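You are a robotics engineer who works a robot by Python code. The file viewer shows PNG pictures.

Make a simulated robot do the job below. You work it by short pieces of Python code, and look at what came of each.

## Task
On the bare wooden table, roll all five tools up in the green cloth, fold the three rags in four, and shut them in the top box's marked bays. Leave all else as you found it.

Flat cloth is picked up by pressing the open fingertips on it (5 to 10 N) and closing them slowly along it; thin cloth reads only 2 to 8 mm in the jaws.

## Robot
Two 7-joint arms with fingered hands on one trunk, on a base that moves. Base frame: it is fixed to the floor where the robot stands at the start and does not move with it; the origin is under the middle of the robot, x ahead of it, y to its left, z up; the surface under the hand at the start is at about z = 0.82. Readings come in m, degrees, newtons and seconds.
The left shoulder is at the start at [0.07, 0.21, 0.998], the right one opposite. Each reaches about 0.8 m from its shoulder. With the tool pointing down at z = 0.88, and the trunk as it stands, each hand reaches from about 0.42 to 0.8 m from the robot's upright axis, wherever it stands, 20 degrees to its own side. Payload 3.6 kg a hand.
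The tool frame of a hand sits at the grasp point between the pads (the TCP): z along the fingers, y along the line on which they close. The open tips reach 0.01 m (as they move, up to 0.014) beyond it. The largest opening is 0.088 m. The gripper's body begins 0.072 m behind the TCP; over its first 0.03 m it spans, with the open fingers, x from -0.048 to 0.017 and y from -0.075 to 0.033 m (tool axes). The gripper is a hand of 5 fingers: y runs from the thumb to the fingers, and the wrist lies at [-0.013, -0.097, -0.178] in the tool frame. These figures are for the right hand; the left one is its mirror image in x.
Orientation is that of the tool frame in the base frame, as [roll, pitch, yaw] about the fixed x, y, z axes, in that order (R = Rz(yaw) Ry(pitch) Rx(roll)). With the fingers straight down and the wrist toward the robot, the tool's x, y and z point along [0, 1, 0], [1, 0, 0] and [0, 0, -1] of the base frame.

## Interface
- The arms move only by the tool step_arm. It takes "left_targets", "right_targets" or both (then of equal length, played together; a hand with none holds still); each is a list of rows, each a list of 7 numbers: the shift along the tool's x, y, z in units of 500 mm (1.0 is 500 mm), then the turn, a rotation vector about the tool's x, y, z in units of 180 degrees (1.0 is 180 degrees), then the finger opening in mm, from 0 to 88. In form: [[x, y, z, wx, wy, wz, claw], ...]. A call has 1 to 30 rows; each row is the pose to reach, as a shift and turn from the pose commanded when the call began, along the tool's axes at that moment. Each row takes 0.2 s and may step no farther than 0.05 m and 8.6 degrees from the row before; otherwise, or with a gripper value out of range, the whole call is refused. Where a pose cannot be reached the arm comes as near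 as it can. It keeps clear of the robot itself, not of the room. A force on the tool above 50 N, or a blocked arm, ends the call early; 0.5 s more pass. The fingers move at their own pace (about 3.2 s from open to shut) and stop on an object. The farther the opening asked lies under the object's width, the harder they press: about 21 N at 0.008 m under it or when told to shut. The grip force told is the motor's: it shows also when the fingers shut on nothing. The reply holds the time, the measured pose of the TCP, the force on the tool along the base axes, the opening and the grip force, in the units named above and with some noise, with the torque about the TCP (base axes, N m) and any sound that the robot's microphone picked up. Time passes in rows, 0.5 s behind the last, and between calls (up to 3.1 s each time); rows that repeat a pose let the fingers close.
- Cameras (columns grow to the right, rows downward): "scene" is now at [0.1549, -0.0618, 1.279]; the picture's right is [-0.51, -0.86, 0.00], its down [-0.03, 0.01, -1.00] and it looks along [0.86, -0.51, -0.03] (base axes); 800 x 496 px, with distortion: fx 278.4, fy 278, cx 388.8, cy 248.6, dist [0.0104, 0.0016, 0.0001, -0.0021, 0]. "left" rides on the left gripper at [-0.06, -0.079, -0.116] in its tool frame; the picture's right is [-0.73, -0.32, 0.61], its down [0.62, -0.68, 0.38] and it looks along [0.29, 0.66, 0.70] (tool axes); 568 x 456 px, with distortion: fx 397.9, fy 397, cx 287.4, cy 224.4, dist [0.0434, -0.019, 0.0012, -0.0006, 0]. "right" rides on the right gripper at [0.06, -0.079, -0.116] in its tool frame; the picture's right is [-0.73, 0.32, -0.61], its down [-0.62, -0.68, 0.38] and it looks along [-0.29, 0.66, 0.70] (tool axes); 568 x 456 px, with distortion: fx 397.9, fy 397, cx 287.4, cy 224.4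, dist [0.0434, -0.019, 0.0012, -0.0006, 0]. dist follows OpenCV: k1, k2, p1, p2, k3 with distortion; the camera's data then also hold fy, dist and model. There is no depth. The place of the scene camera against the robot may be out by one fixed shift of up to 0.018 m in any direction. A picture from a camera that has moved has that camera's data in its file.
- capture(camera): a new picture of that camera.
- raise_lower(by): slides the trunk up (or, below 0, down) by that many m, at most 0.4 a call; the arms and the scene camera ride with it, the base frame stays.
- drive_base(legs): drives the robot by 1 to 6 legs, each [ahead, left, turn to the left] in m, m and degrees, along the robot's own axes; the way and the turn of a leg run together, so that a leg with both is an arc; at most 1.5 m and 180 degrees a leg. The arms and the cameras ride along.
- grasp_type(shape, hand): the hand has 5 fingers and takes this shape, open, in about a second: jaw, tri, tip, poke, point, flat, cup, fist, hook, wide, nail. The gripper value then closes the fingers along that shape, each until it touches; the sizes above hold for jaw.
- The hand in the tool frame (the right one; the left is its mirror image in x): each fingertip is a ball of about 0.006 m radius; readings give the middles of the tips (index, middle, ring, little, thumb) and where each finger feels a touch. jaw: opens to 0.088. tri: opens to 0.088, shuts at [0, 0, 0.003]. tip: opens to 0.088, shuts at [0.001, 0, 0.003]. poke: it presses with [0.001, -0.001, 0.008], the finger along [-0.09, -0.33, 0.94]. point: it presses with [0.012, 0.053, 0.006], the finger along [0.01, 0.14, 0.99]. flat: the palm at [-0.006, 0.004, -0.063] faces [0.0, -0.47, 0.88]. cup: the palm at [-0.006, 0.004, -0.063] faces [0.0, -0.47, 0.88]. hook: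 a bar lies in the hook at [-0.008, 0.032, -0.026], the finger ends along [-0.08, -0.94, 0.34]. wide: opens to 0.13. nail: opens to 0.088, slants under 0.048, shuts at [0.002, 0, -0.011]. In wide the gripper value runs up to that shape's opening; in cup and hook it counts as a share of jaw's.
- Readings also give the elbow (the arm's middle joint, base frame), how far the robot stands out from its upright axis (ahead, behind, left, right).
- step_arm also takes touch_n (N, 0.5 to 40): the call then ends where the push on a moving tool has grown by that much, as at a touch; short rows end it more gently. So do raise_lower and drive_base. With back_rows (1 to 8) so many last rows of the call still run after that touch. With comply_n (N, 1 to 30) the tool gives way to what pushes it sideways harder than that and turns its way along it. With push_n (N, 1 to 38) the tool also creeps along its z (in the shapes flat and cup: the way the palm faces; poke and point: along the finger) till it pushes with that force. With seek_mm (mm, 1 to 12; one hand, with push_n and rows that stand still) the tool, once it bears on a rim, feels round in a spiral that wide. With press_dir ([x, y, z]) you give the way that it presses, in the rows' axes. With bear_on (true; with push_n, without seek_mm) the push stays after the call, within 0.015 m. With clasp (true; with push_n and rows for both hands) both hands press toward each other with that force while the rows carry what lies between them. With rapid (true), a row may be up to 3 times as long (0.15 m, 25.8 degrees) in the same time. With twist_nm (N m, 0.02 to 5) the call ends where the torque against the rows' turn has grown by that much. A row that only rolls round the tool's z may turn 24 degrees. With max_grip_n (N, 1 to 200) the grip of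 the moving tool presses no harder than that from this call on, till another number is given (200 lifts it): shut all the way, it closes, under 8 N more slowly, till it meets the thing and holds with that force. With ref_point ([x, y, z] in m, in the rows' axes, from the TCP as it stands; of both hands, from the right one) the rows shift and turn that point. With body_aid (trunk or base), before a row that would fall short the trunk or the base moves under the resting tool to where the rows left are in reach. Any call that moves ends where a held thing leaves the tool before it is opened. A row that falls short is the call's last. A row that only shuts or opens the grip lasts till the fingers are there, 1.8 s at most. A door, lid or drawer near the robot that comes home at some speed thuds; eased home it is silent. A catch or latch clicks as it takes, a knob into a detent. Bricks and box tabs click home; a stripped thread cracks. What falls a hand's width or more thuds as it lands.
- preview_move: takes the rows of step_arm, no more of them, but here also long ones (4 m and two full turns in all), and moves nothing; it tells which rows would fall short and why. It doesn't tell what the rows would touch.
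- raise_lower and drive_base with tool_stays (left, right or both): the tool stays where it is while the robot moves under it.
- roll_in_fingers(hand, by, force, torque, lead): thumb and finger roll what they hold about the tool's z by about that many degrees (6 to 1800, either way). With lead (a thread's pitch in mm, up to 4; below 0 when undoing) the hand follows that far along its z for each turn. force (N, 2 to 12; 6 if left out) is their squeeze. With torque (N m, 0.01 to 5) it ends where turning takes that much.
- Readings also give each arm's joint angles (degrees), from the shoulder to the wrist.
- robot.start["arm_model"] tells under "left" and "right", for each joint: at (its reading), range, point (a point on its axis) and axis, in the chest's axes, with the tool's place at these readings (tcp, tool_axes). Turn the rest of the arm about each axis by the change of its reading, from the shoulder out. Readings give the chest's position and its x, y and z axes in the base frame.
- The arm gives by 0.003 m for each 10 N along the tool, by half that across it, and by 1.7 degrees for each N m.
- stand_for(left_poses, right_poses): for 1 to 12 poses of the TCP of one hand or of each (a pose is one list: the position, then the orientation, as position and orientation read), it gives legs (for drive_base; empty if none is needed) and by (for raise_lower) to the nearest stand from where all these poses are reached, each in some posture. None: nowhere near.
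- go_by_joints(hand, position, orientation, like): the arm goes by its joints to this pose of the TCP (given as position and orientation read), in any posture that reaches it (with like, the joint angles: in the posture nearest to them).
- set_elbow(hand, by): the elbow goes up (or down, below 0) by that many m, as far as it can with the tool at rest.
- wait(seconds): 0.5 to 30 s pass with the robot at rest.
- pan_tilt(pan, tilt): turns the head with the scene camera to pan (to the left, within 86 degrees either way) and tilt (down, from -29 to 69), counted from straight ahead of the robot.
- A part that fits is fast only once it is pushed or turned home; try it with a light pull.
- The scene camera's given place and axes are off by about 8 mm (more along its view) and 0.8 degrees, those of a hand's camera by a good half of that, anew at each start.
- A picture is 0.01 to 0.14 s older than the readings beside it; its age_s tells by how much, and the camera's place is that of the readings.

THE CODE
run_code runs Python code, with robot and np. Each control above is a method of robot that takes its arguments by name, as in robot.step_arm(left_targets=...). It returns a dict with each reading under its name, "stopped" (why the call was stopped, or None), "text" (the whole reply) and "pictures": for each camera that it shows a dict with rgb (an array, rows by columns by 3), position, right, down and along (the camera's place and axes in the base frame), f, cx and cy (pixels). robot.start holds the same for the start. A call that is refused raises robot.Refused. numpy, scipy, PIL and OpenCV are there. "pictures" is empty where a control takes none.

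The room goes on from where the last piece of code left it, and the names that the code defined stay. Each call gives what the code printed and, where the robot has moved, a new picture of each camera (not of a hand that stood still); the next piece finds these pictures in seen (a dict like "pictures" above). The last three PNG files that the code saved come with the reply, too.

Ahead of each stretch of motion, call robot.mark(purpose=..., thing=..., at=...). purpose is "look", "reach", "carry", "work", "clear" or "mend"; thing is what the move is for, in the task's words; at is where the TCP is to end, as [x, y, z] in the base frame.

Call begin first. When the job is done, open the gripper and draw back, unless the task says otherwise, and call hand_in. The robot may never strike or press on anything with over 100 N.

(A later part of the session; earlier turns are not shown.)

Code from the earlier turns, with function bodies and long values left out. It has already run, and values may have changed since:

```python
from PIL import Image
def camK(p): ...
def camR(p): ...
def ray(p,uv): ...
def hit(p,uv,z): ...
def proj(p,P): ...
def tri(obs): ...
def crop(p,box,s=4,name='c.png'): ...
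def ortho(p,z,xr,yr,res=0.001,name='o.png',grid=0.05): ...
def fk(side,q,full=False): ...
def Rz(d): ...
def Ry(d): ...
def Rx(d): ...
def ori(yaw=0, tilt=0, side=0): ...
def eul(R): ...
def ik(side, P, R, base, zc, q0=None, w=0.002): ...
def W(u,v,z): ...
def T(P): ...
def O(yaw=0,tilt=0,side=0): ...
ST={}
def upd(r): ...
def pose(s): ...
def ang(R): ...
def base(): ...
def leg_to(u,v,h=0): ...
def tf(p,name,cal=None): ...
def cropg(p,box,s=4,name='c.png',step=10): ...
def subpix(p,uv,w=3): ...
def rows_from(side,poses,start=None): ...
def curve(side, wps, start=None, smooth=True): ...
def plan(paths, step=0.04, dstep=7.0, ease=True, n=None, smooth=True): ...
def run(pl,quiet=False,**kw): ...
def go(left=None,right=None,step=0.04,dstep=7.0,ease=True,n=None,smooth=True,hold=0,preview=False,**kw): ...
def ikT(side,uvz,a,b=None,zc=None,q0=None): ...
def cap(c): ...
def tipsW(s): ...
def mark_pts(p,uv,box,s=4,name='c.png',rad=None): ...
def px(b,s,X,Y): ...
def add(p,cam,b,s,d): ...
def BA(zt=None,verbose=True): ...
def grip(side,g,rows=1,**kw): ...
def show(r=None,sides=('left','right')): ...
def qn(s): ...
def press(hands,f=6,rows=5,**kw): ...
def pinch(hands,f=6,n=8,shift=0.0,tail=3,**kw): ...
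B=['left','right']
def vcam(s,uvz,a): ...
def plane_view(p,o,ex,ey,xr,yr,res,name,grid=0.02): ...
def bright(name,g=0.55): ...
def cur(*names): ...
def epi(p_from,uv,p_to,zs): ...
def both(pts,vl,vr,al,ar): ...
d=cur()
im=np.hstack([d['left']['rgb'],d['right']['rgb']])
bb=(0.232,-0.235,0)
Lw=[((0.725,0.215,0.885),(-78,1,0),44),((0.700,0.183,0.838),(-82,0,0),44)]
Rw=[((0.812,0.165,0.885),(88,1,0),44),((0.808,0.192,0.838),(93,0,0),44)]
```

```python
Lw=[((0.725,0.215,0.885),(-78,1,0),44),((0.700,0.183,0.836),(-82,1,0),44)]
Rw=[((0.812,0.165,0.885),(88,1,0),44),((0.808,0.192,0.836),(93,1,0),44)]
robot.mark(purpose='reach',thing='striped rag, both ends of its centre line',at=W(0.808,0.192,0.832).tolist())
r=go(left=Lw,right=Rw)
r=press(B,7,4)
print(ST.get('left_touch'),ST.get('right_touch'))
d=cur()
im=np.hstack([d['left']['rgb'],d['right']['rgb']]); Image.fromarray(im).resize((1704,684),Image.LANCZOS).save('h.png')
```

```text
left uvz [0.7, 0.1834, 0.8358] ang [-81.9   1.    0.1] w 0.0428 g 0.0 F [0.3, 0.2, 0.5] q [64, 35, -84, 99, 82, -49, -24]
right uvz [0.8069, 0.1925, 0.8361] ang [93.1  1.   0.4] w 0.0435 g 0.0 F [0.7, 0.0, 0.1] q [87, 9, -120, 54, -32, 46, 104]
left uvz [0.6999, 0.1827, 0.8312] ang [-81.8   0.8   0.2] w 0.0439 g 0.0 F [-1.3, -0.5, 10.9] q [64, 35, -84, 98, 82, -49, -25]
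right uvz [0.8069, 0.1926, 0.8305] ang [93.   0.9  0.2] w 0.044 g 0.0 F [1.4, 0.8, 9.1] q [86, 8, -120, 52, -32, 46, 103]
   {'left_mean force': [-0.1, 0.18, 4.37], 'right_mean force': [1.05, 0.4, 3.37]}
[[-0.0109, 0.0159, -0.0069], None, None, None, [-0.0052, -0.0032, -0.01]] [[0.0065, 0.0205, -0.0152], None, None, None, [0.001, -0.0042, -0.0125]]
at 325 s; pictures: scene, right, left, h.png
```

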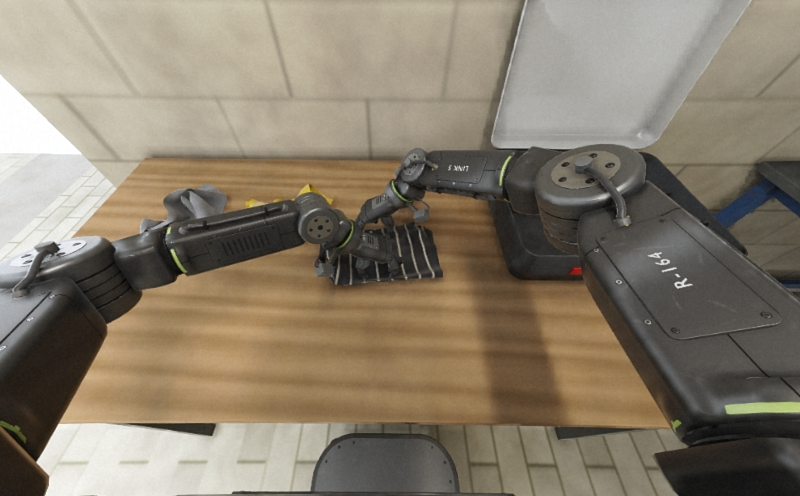

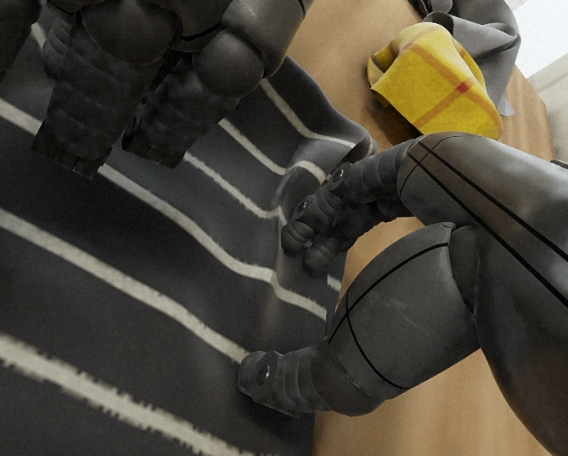

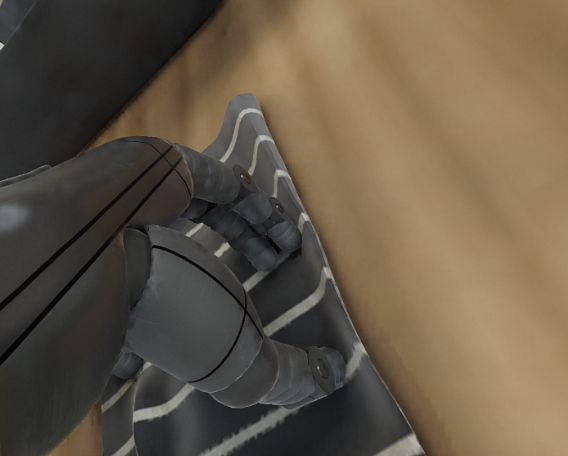

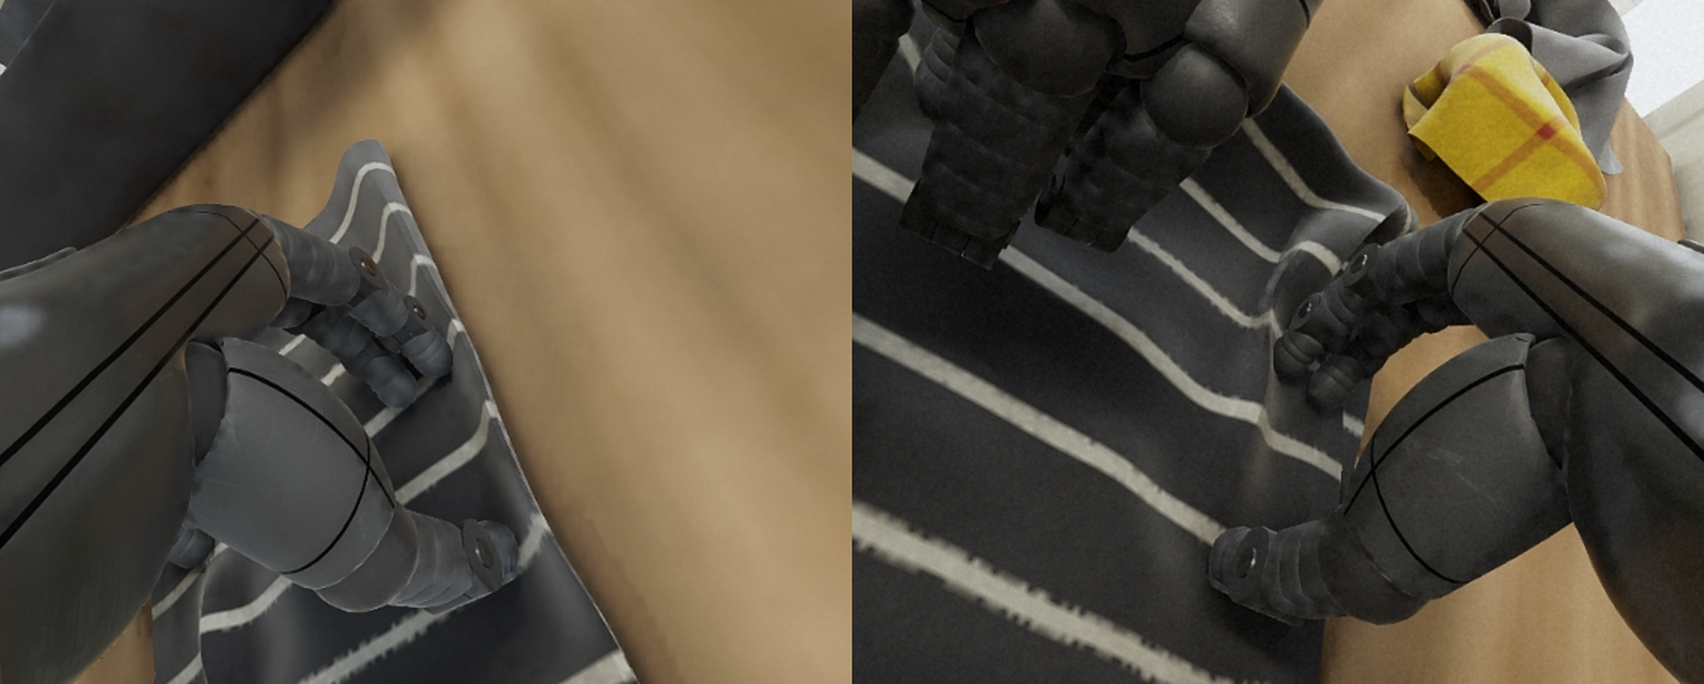

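```python
robot.mark(purpose='work',thing='striped rag: pinch its centre line',at=W(0.808,0.192,0.831).tolist())
r=pinch(B,7,n=11,shift=0.0,max_grip_n=14)
d=cur()
im=np.hstack([d['left']['rgb'],d['right']['rgb']]); Image.fromarray(im).resize((1704,684),Image.LANCZOS).save('h.png')
crop(d['scene'],(280,170,480,310),6,'c.png')
print(np.round(ST['left_fingertips'],4),np.round(ST['right_fingertips'],4))
```

```text
left uvz [0.7007, 0.1824, 0.8305] ang [-81.8   1.2   0.2] w 0.0097 g 14.6 F [0.8, 0.3, 7.7] q [63, 35, -84, 98, 82, -48, -25]
right uvz [0.8072, 0.1933, 0.8296] ang [92.9  1.2  0.3] w 0.0061 g 14.0 F [1.1, -0.1, 8.6] q [86, 8, -120, 52, -31, 46, 103]
   {'left_mean force': [0.63, -0.28, 6.89], 'right_mean force': [0.34, 0.66, 6.83]}
[[-0.007  0.01   0.003]
 [ 0.007  0.01   0.002]
 [ 0.021 -0.004 -0.055]
 [ 0.031 -0.005 -0.059]
 [-0.002 -0.004  0.001]] [[ 0.007  0.008  0.003]
 [-0.006  0.007  0.002]
 [-0.021 -0.004 -0.055]
 [-0.031 -0.004 -0.06 ]
 [ 0.    -0.006  0.   ]]
at 330 s; pictures: scene, right, left, h.png, c.png
```

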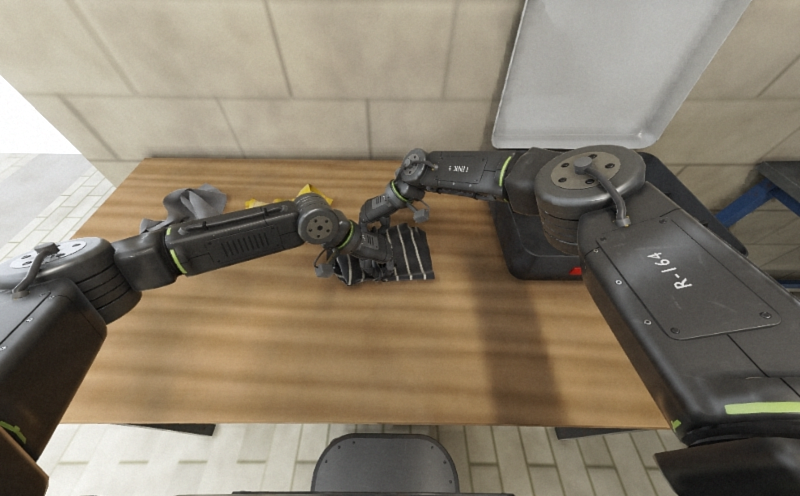

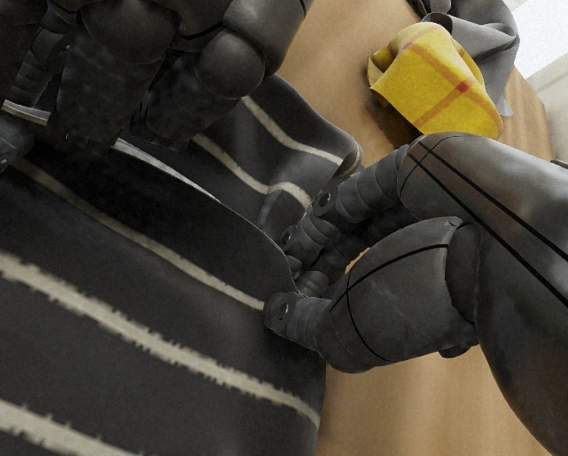

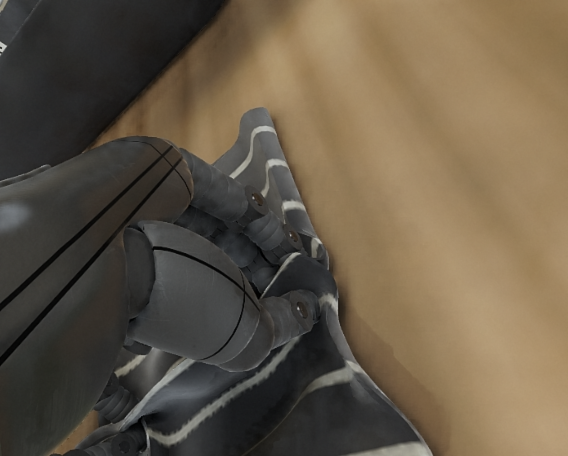

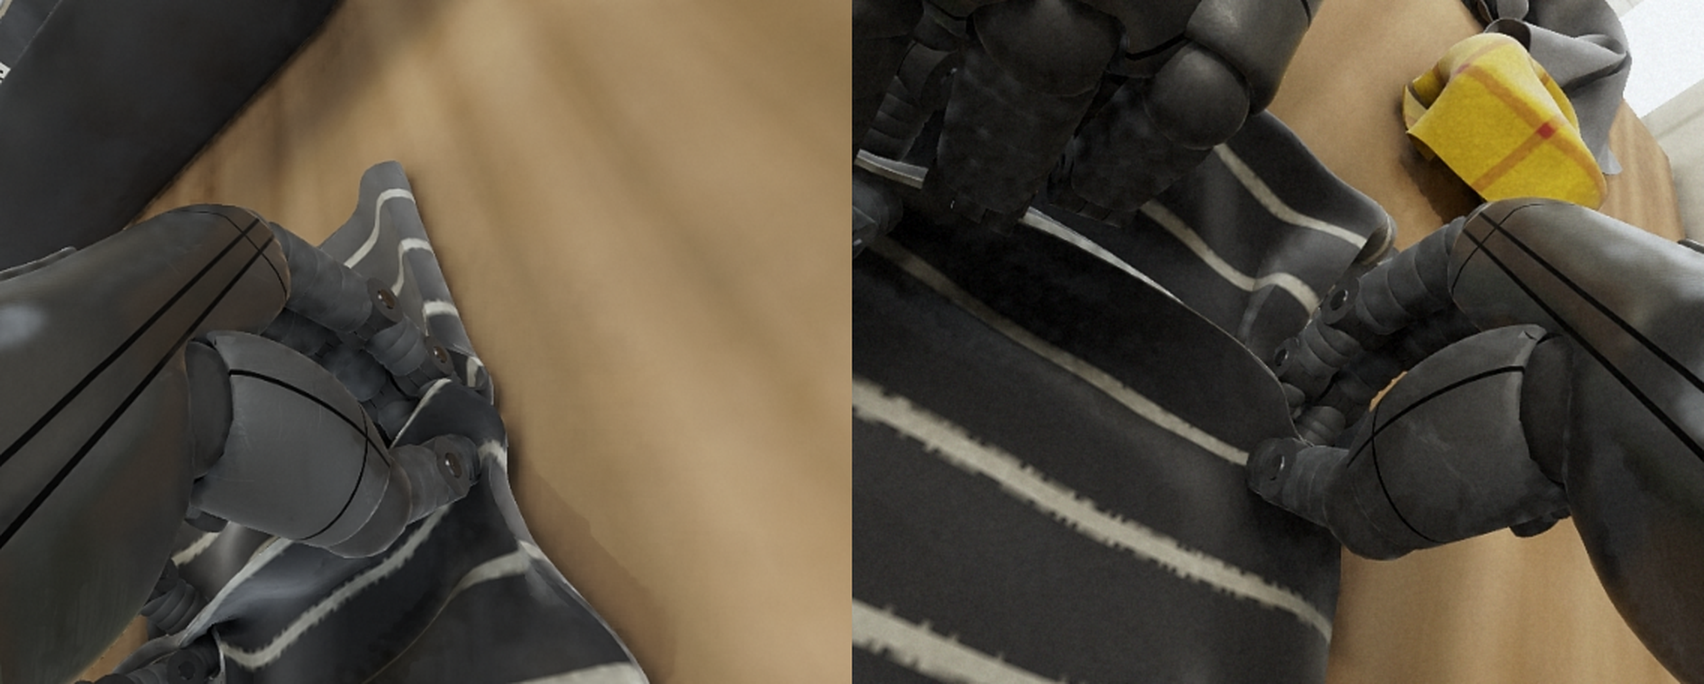

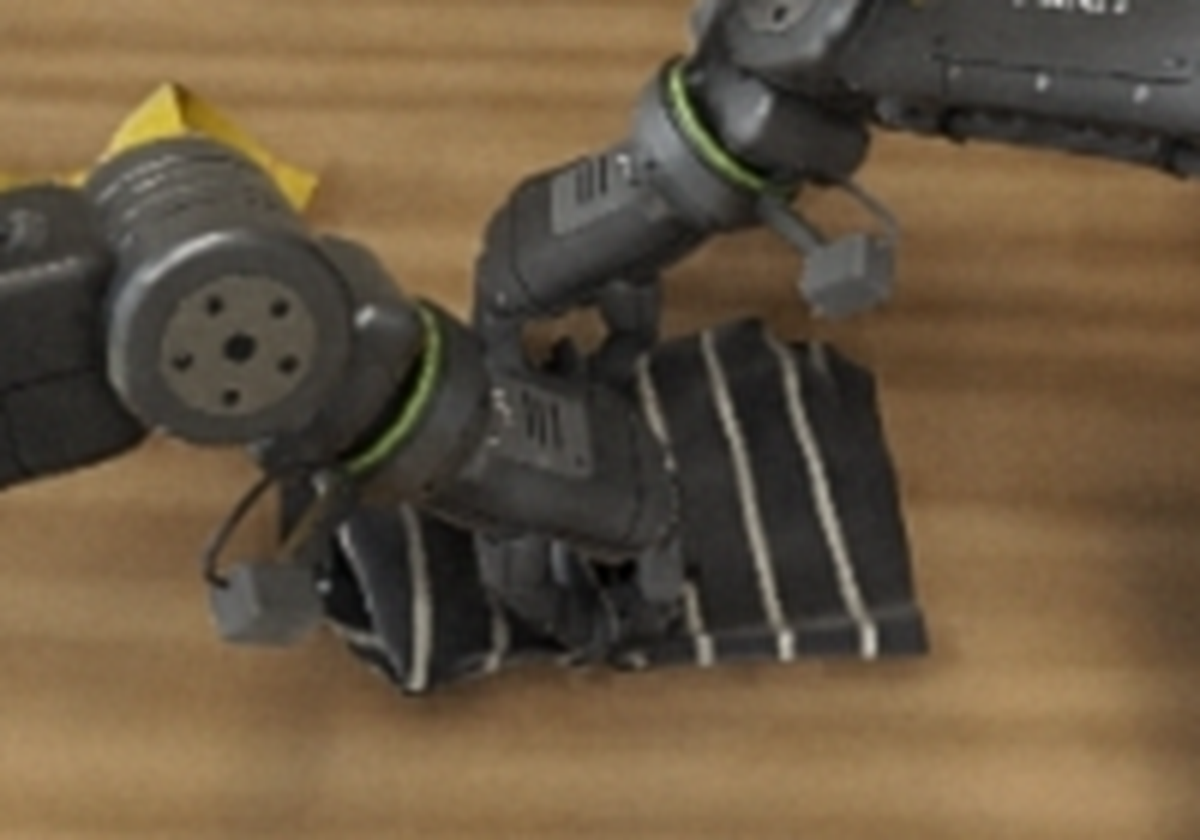

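```python
robot.mark(purpose='work',thing='striped rag: second fold, lift the centre line',at=W(0.807,0.193,0.90).tolist())
r=go(left=[((0.7007,0.1824,0.90),None,0)],right=[((0.8072,0.1933,0.90),None,0)],step=0.018)
d=cur()
im=np.hstack([d['left']['rgb'],d['right']['rgb']]); Image.fromarray(im).resize((1704,684),Image.LANCZOS).save('h.png')
crop(d['scene'],(280,170,480,310),6,'c.png')
```

```text
left uvz [0.7006, 0.1826, 0.896] ang [-81.9   1.    0.1] w 0.0092 g 13.9 F [0.2, 0.2, 0.3] q [69, 37, -80, 104, 85, -55, -20]
right uvz [0.8069, 0.1928, 0.8969] ang [93.   1.   0.4] w 0.0058 g 14.7 F [0.2, 0.2, -0.5] q [95, 11, -120, 61, -31, 47, 110]
at 332 s; pictures: scene, right, left, h.png, c.png
```

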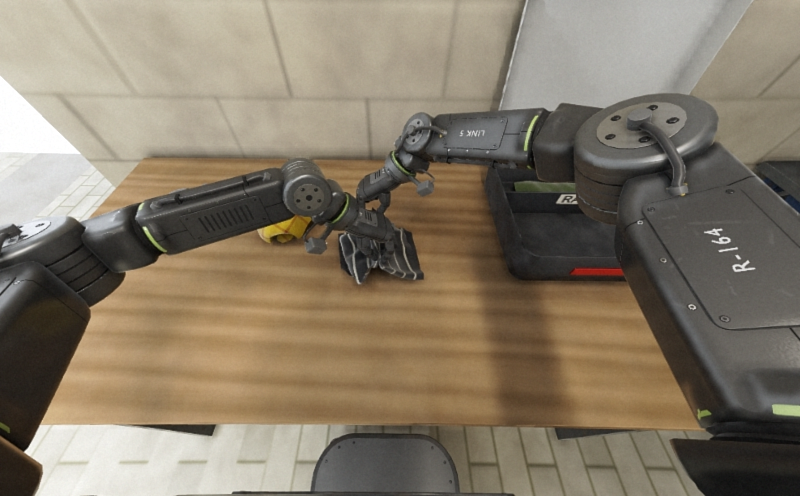

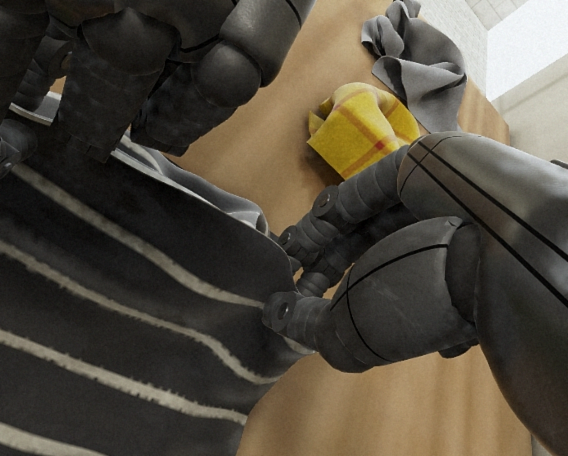

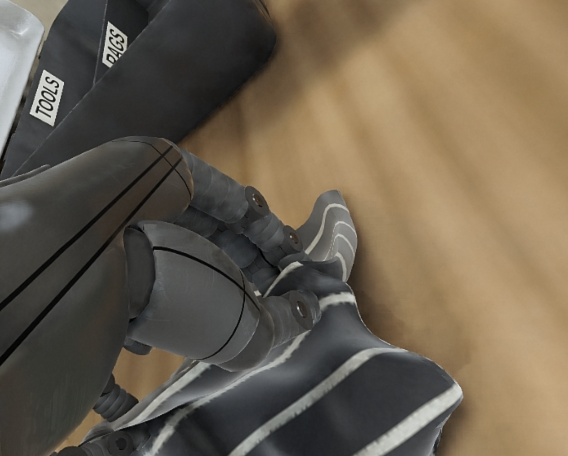

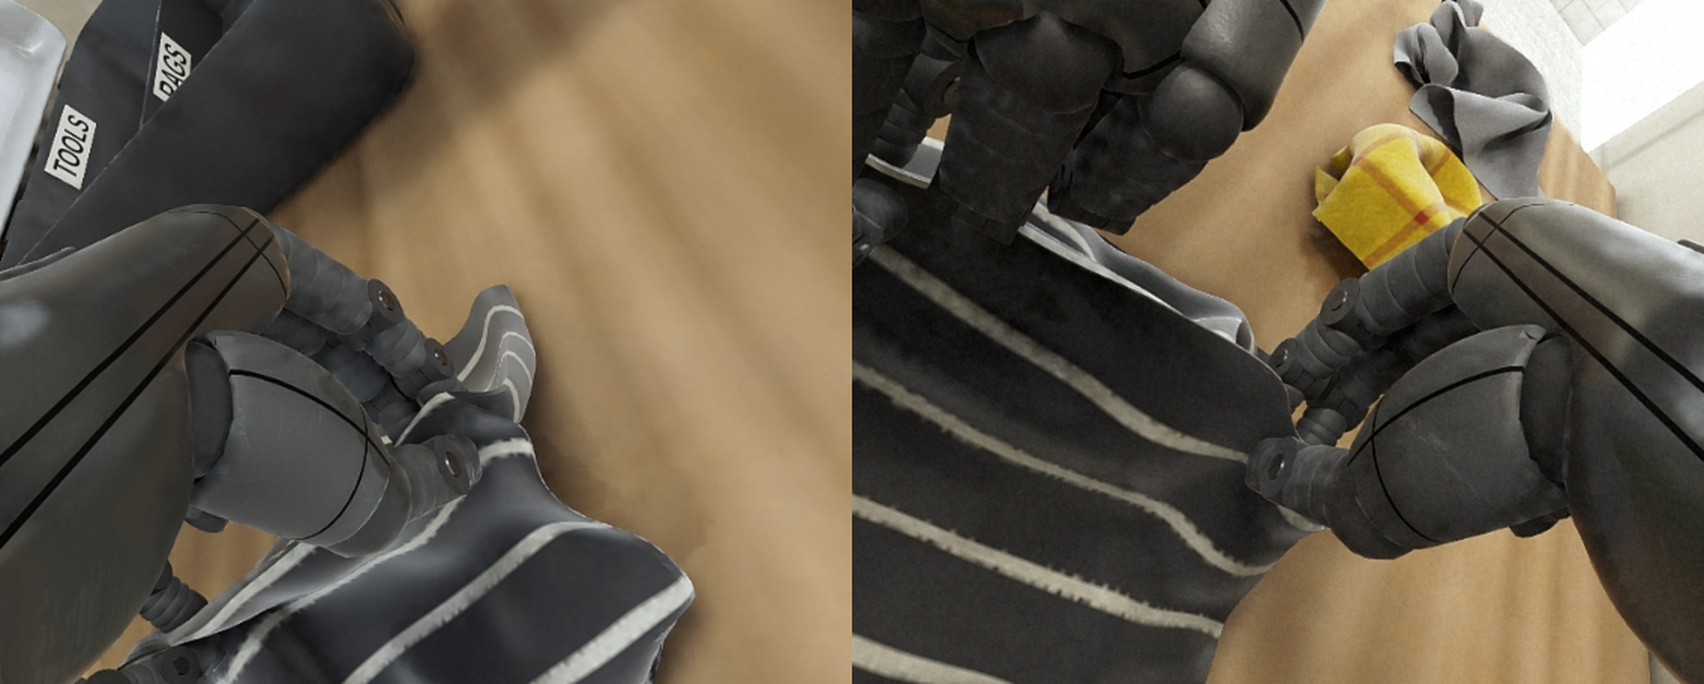

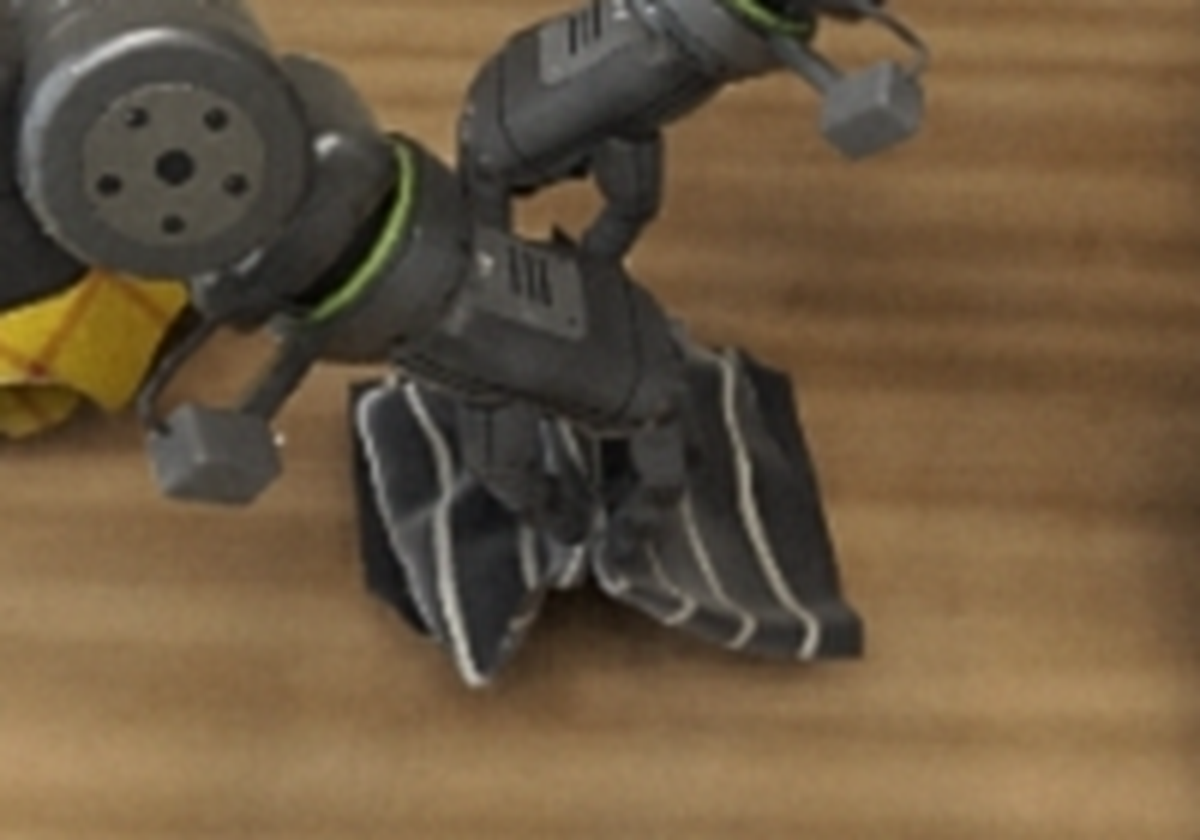

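```python
robot.mark(purpose='carry',thing='striped rag, folded in four',at=W(0.822,0.16,1.07).tolist())
r=go(left=[((0.702,0.1824,0.97),(-82,1,0),0),((0.713,0.155,1.07),(-85,1,0),0)],right=[((0.809,0.1925,0.97),(93,1,0),0),((0.822,0.160,1.07),(90,1,0),0)],step=0.028)
d=cur()
im=np.hstack([d['left']['rgb'],d['right']['rgb']]); Image.fromarray(im).resize((1704,684),Image.LANCZOS).save('h.png')
crop(d['scene'],(290,110,490,290),5,'c.png')
```

```text
left uvz [0.7123, 0.1549, 1.0702] ang [-84.9   1.    0.1] w 0.009 g 14.2 F [-0.2, -0.2, 0.0] q [88, 30, -73, 98, 102, -69, -17]
right uvz [0.8216, 0.1594, 1.0699] ang [90.3  1.  -0.1] w 0.0058 g 14.2 F [0.1, 0.5, -0.5] q [112, 16, -117, 61, -29, 62, 118]
at 335 s; pictures: scene, right, left, h.png, c.png
```

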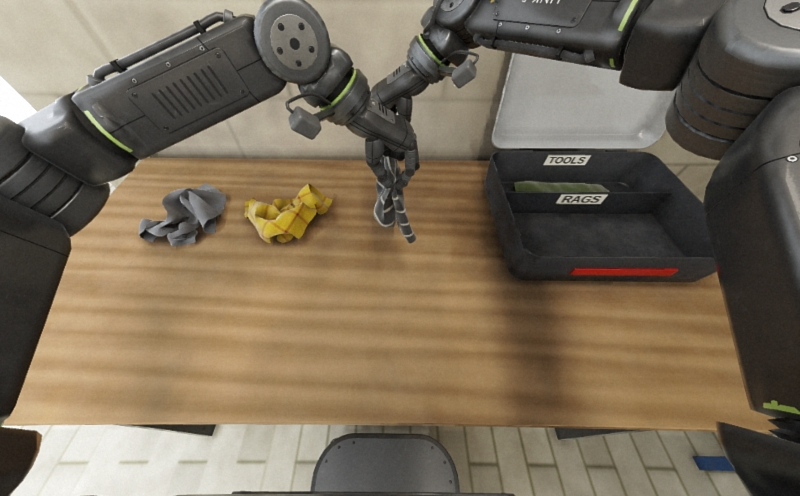

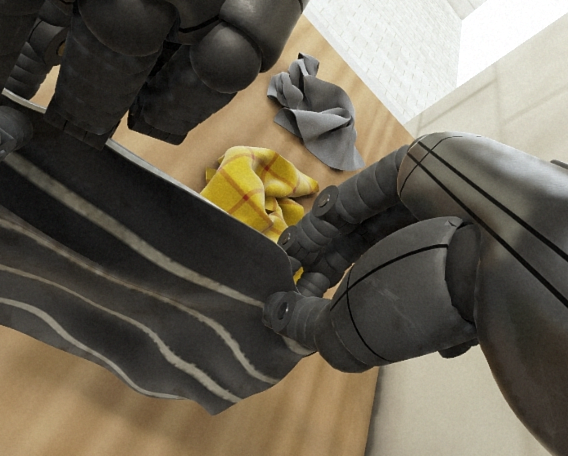

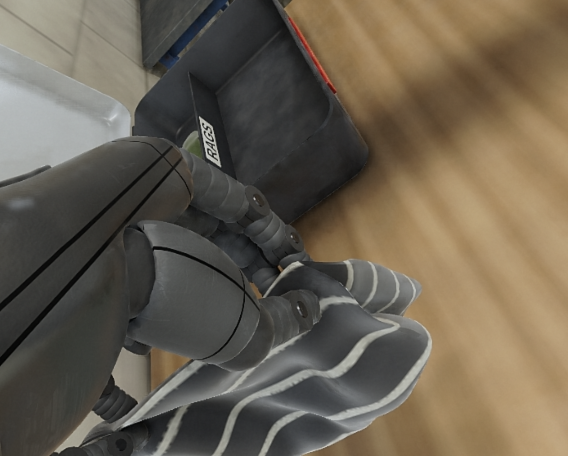

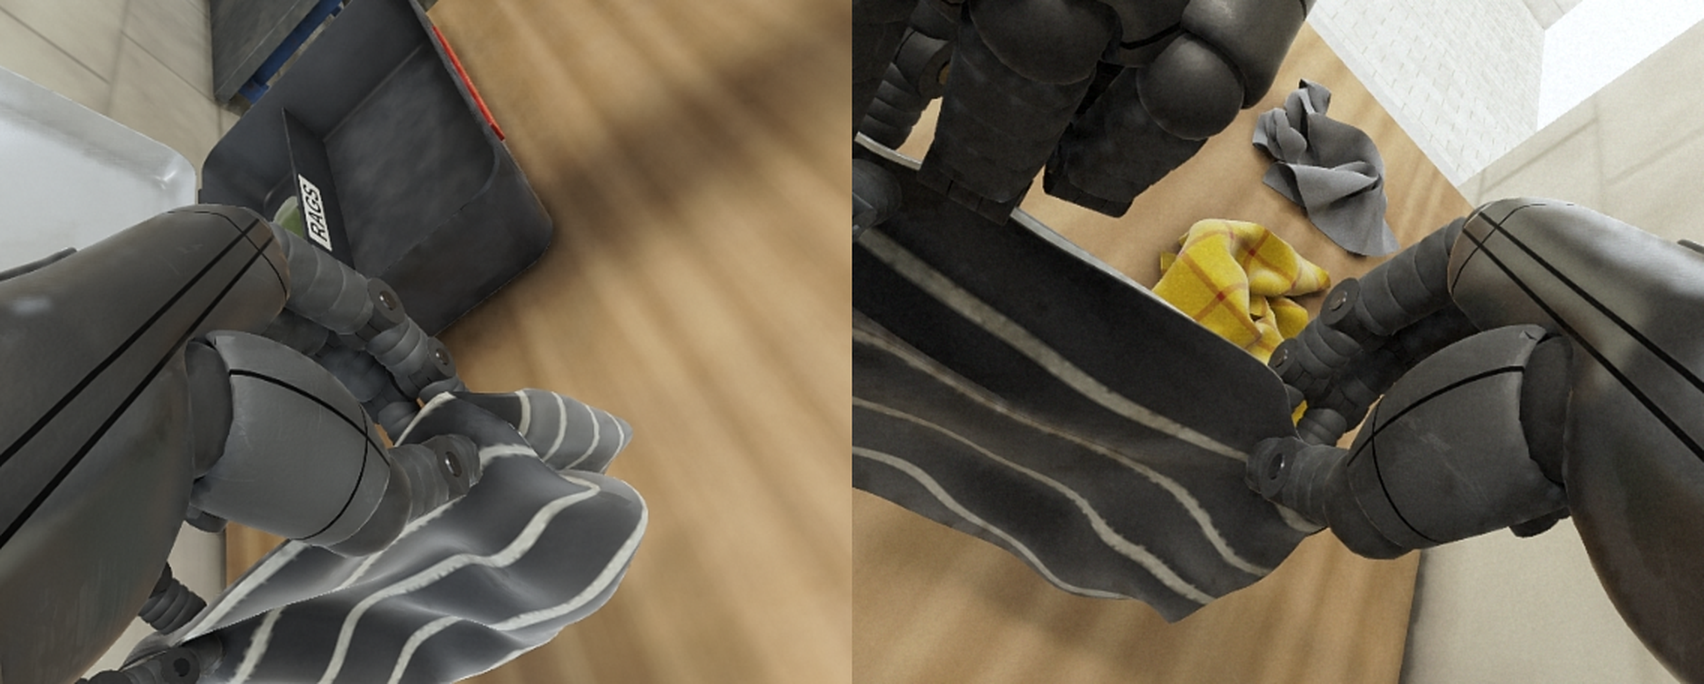

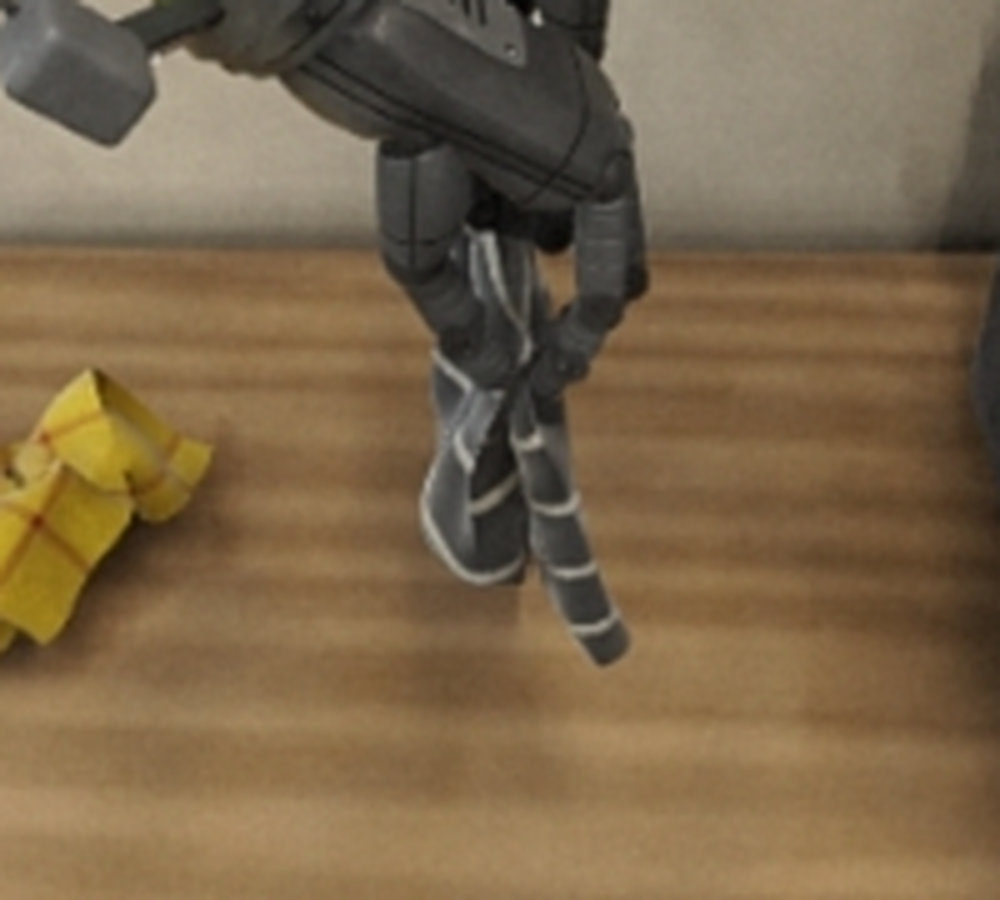

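```python
print(tri([(d['scene'],(411,242)),(d['left'],(421,285))]))
lg=leg_to(0.235,-0.235); print(lg)
robot.mark(purpose='carry',thing='striped rag to the RAGS bay',at=W(0.825,-0.24,1.07).tolist())
r=upd(robot.drive_base(legs=[lg] if np.ndim(lg)==1 else lg)); show(r); print(base())
d=cur()
im=np.hstack([d['left']['rgb'],d['right']['rgb']]); Image.fromarray(im).resize((1704,684),Image.LANCZOS).save('h.png')
ortho(d['scene'],0.828,(0.6,1.0),(-0.56,-0.05),0.0005,'o1.png')
ortho(d['scene'],0.922,(0.6,1.0),(-0.56,-0.05),0.0005,'o2.png')
```

```text
(array([0.692, 0.122, 0.951]), [[0.9, -0.7], [3.1, 1.8]])
[0.003093832155164437, -0.39994898680842234, -0.09999999999999964]
left uvz [0.7161, -0.2383, 1.07] ang [-84.7   1.2   0. ] w 0.009 g 13.0 F [-0.2, 0.2, 0.4] q [88, 30, -73, 98, 102, -69, -17]
right uvz [0.8253, -0.2336, 1.0696] ang [90.5  0.9 -0.2] w 0.0058 g 14.1 F [0.5, 0.2, -0.4] q [112, 16, -117, 61, -29, 62, 118]
[ 0.24  -0.227  0.2  ]
at 340 s; pictures: scene, right, left, h.png, o1.png, o2.png
```

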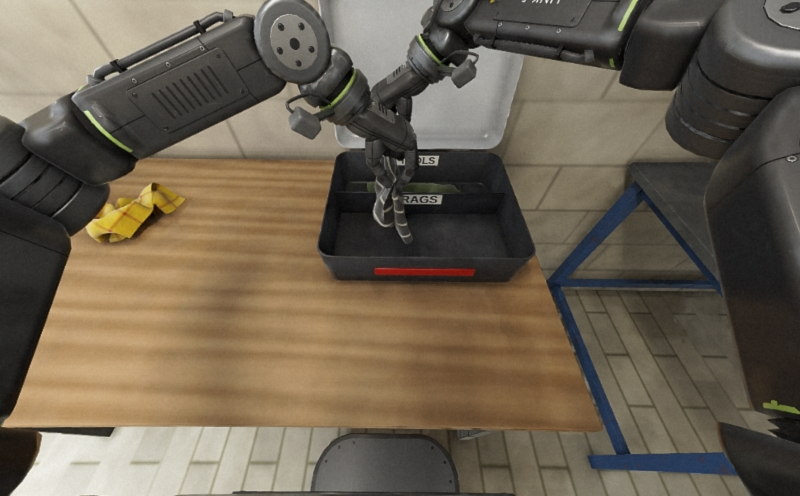

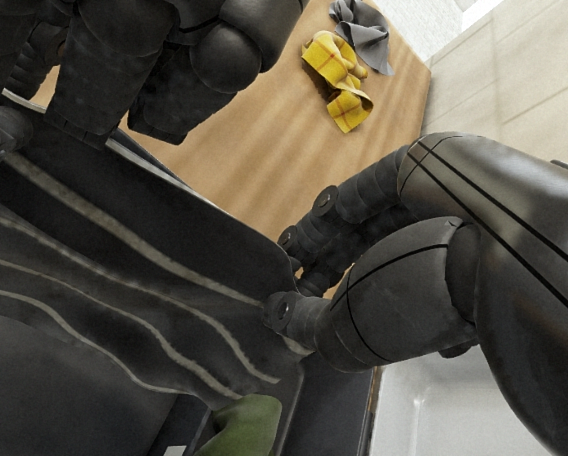

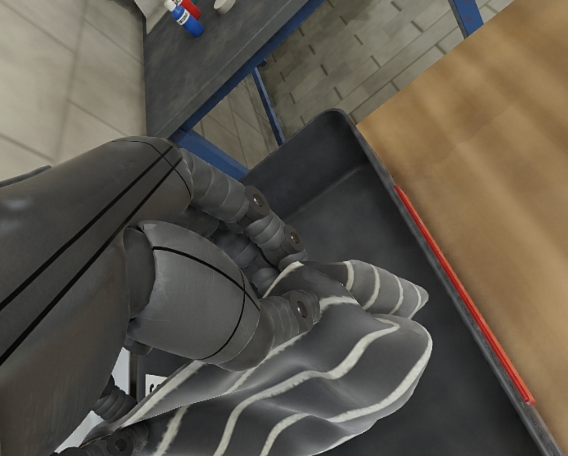

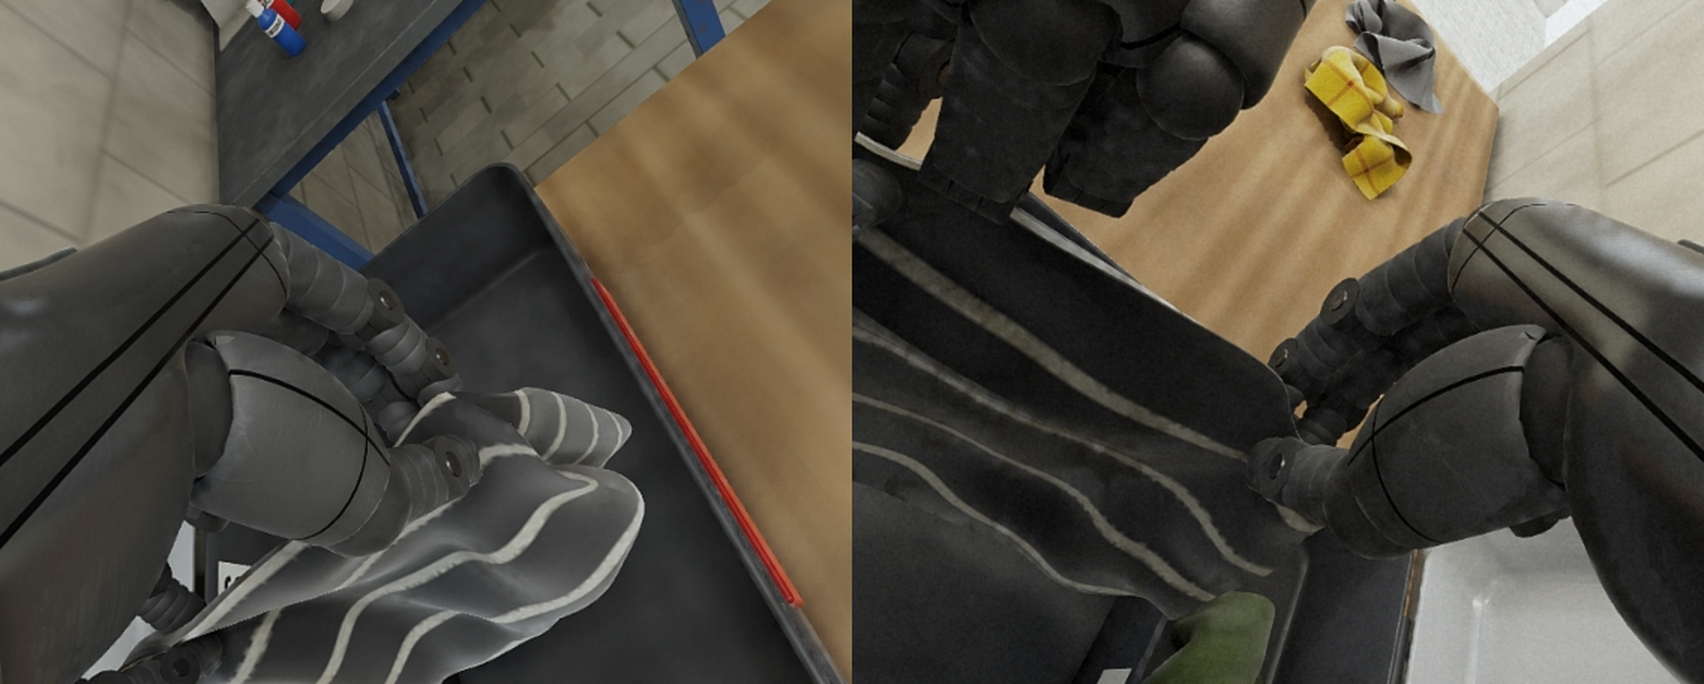

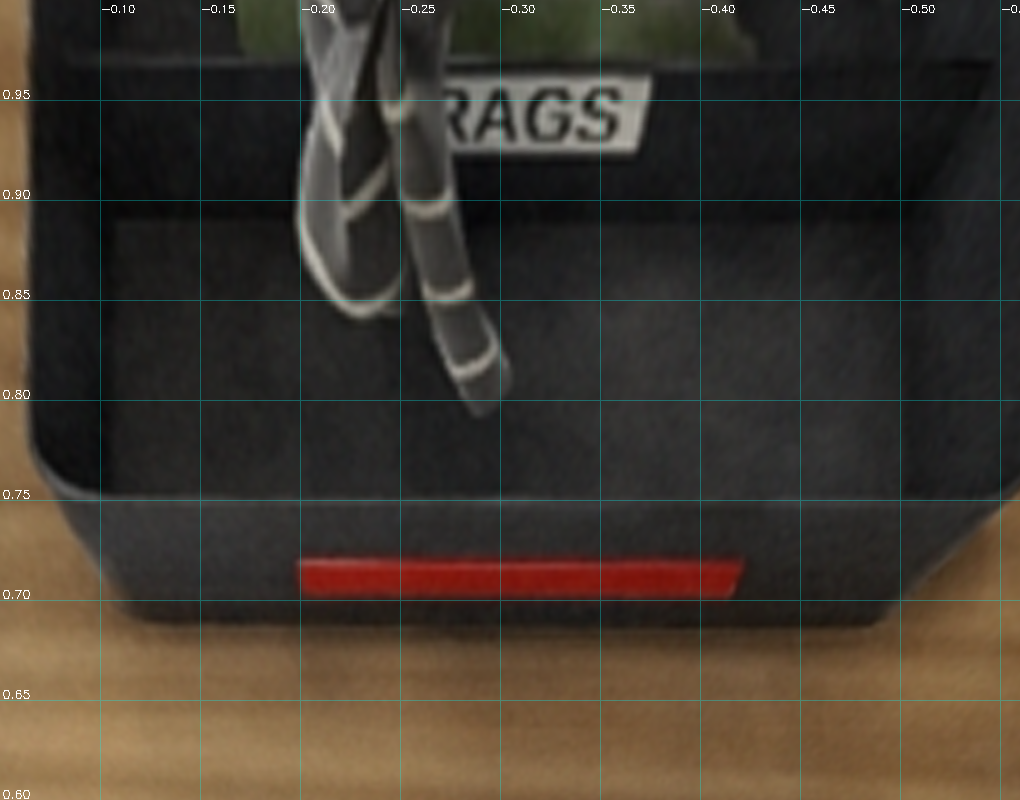

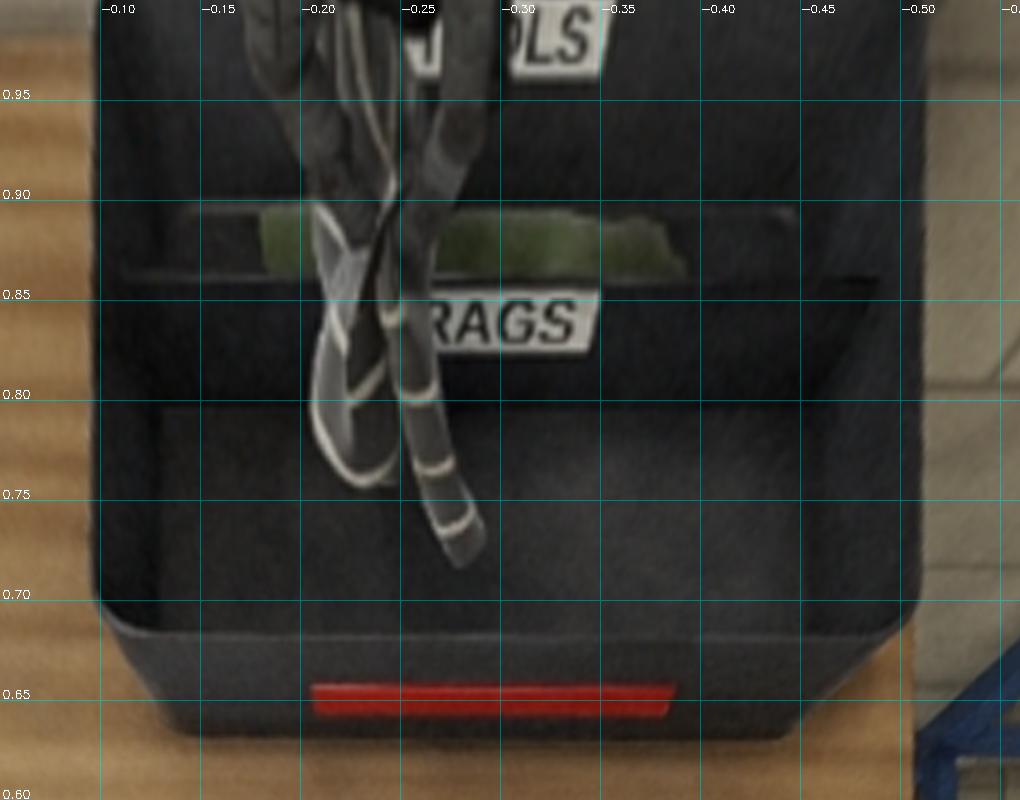

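```python
vz=[(-0.385,1.055),(-0.452,1.018),(-0.474,0.975),(-0.468,0.945),(-0.435,0.922),(-0.395,0.888),(-0.358,0.853)]
Lw=[((0.724,v-0.001,z),(-86,1,0),0) for v,z in vz]
Rw=[((0.8332,v+0.001,z),(89,0,0),0) for v,z in vz]
r=go(left=Lw,right=Rw,step=0.03,preview=True)
if 'every row is in reach' in r['text']:
    robot.mark(purpose='carry',thing='striped rag: lay it in the RAGS bay',at=W(0.833,-0.357,0.853).tolist())
    r=go(left=Lw,right=Rw,step=0.03)
    d=cur()
    im=np.hstack([d['left']['rgb'],d['right']['rgb']]); Image.fromarray(im).resize((1704,684),Image.LANCZOS).save('h.png')
    crop(d['scene'],(340,130,560,290),5,'c.png')
```

```text
17 rows; every row is in reach
left fingertips at the last pose, as now bent (base frame): [[0.747, -0.305, 0.851], [0.761, -0.302, 0.851], [0.773, -0.287, 0.908], [0.783, -0.285, 0.912], [0.751, -0.291, 0.852]]
right fingertips at the last pose, as now bent (base frame): [[0.854, -0.277, 0.85], [0.869, -0.277, 0.851], [0.882, -0.287, 0.908], [0.892, -0.286, 0.913], [0.86, -0.29, 0.852]]
left uvz [0.7249, -0.36, 0.8527] ang [-86.    0.8  -0.1] w 0.0088 g 13.9 F [-0.2, -0.3, 0.2] q [75, 9, -95, 77, 91, -44, -23]
right uvz [0.8329, -0.3585, 0.8529] ang [89.2  0.1 -0.1] w 0.0058 g 14.1 F [0.7, -0.2, 0.1] q [89, 27, -119, 58, -33, 53, 97]
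at 345 s; pictures: scene, right, left, h.png, c.png
```

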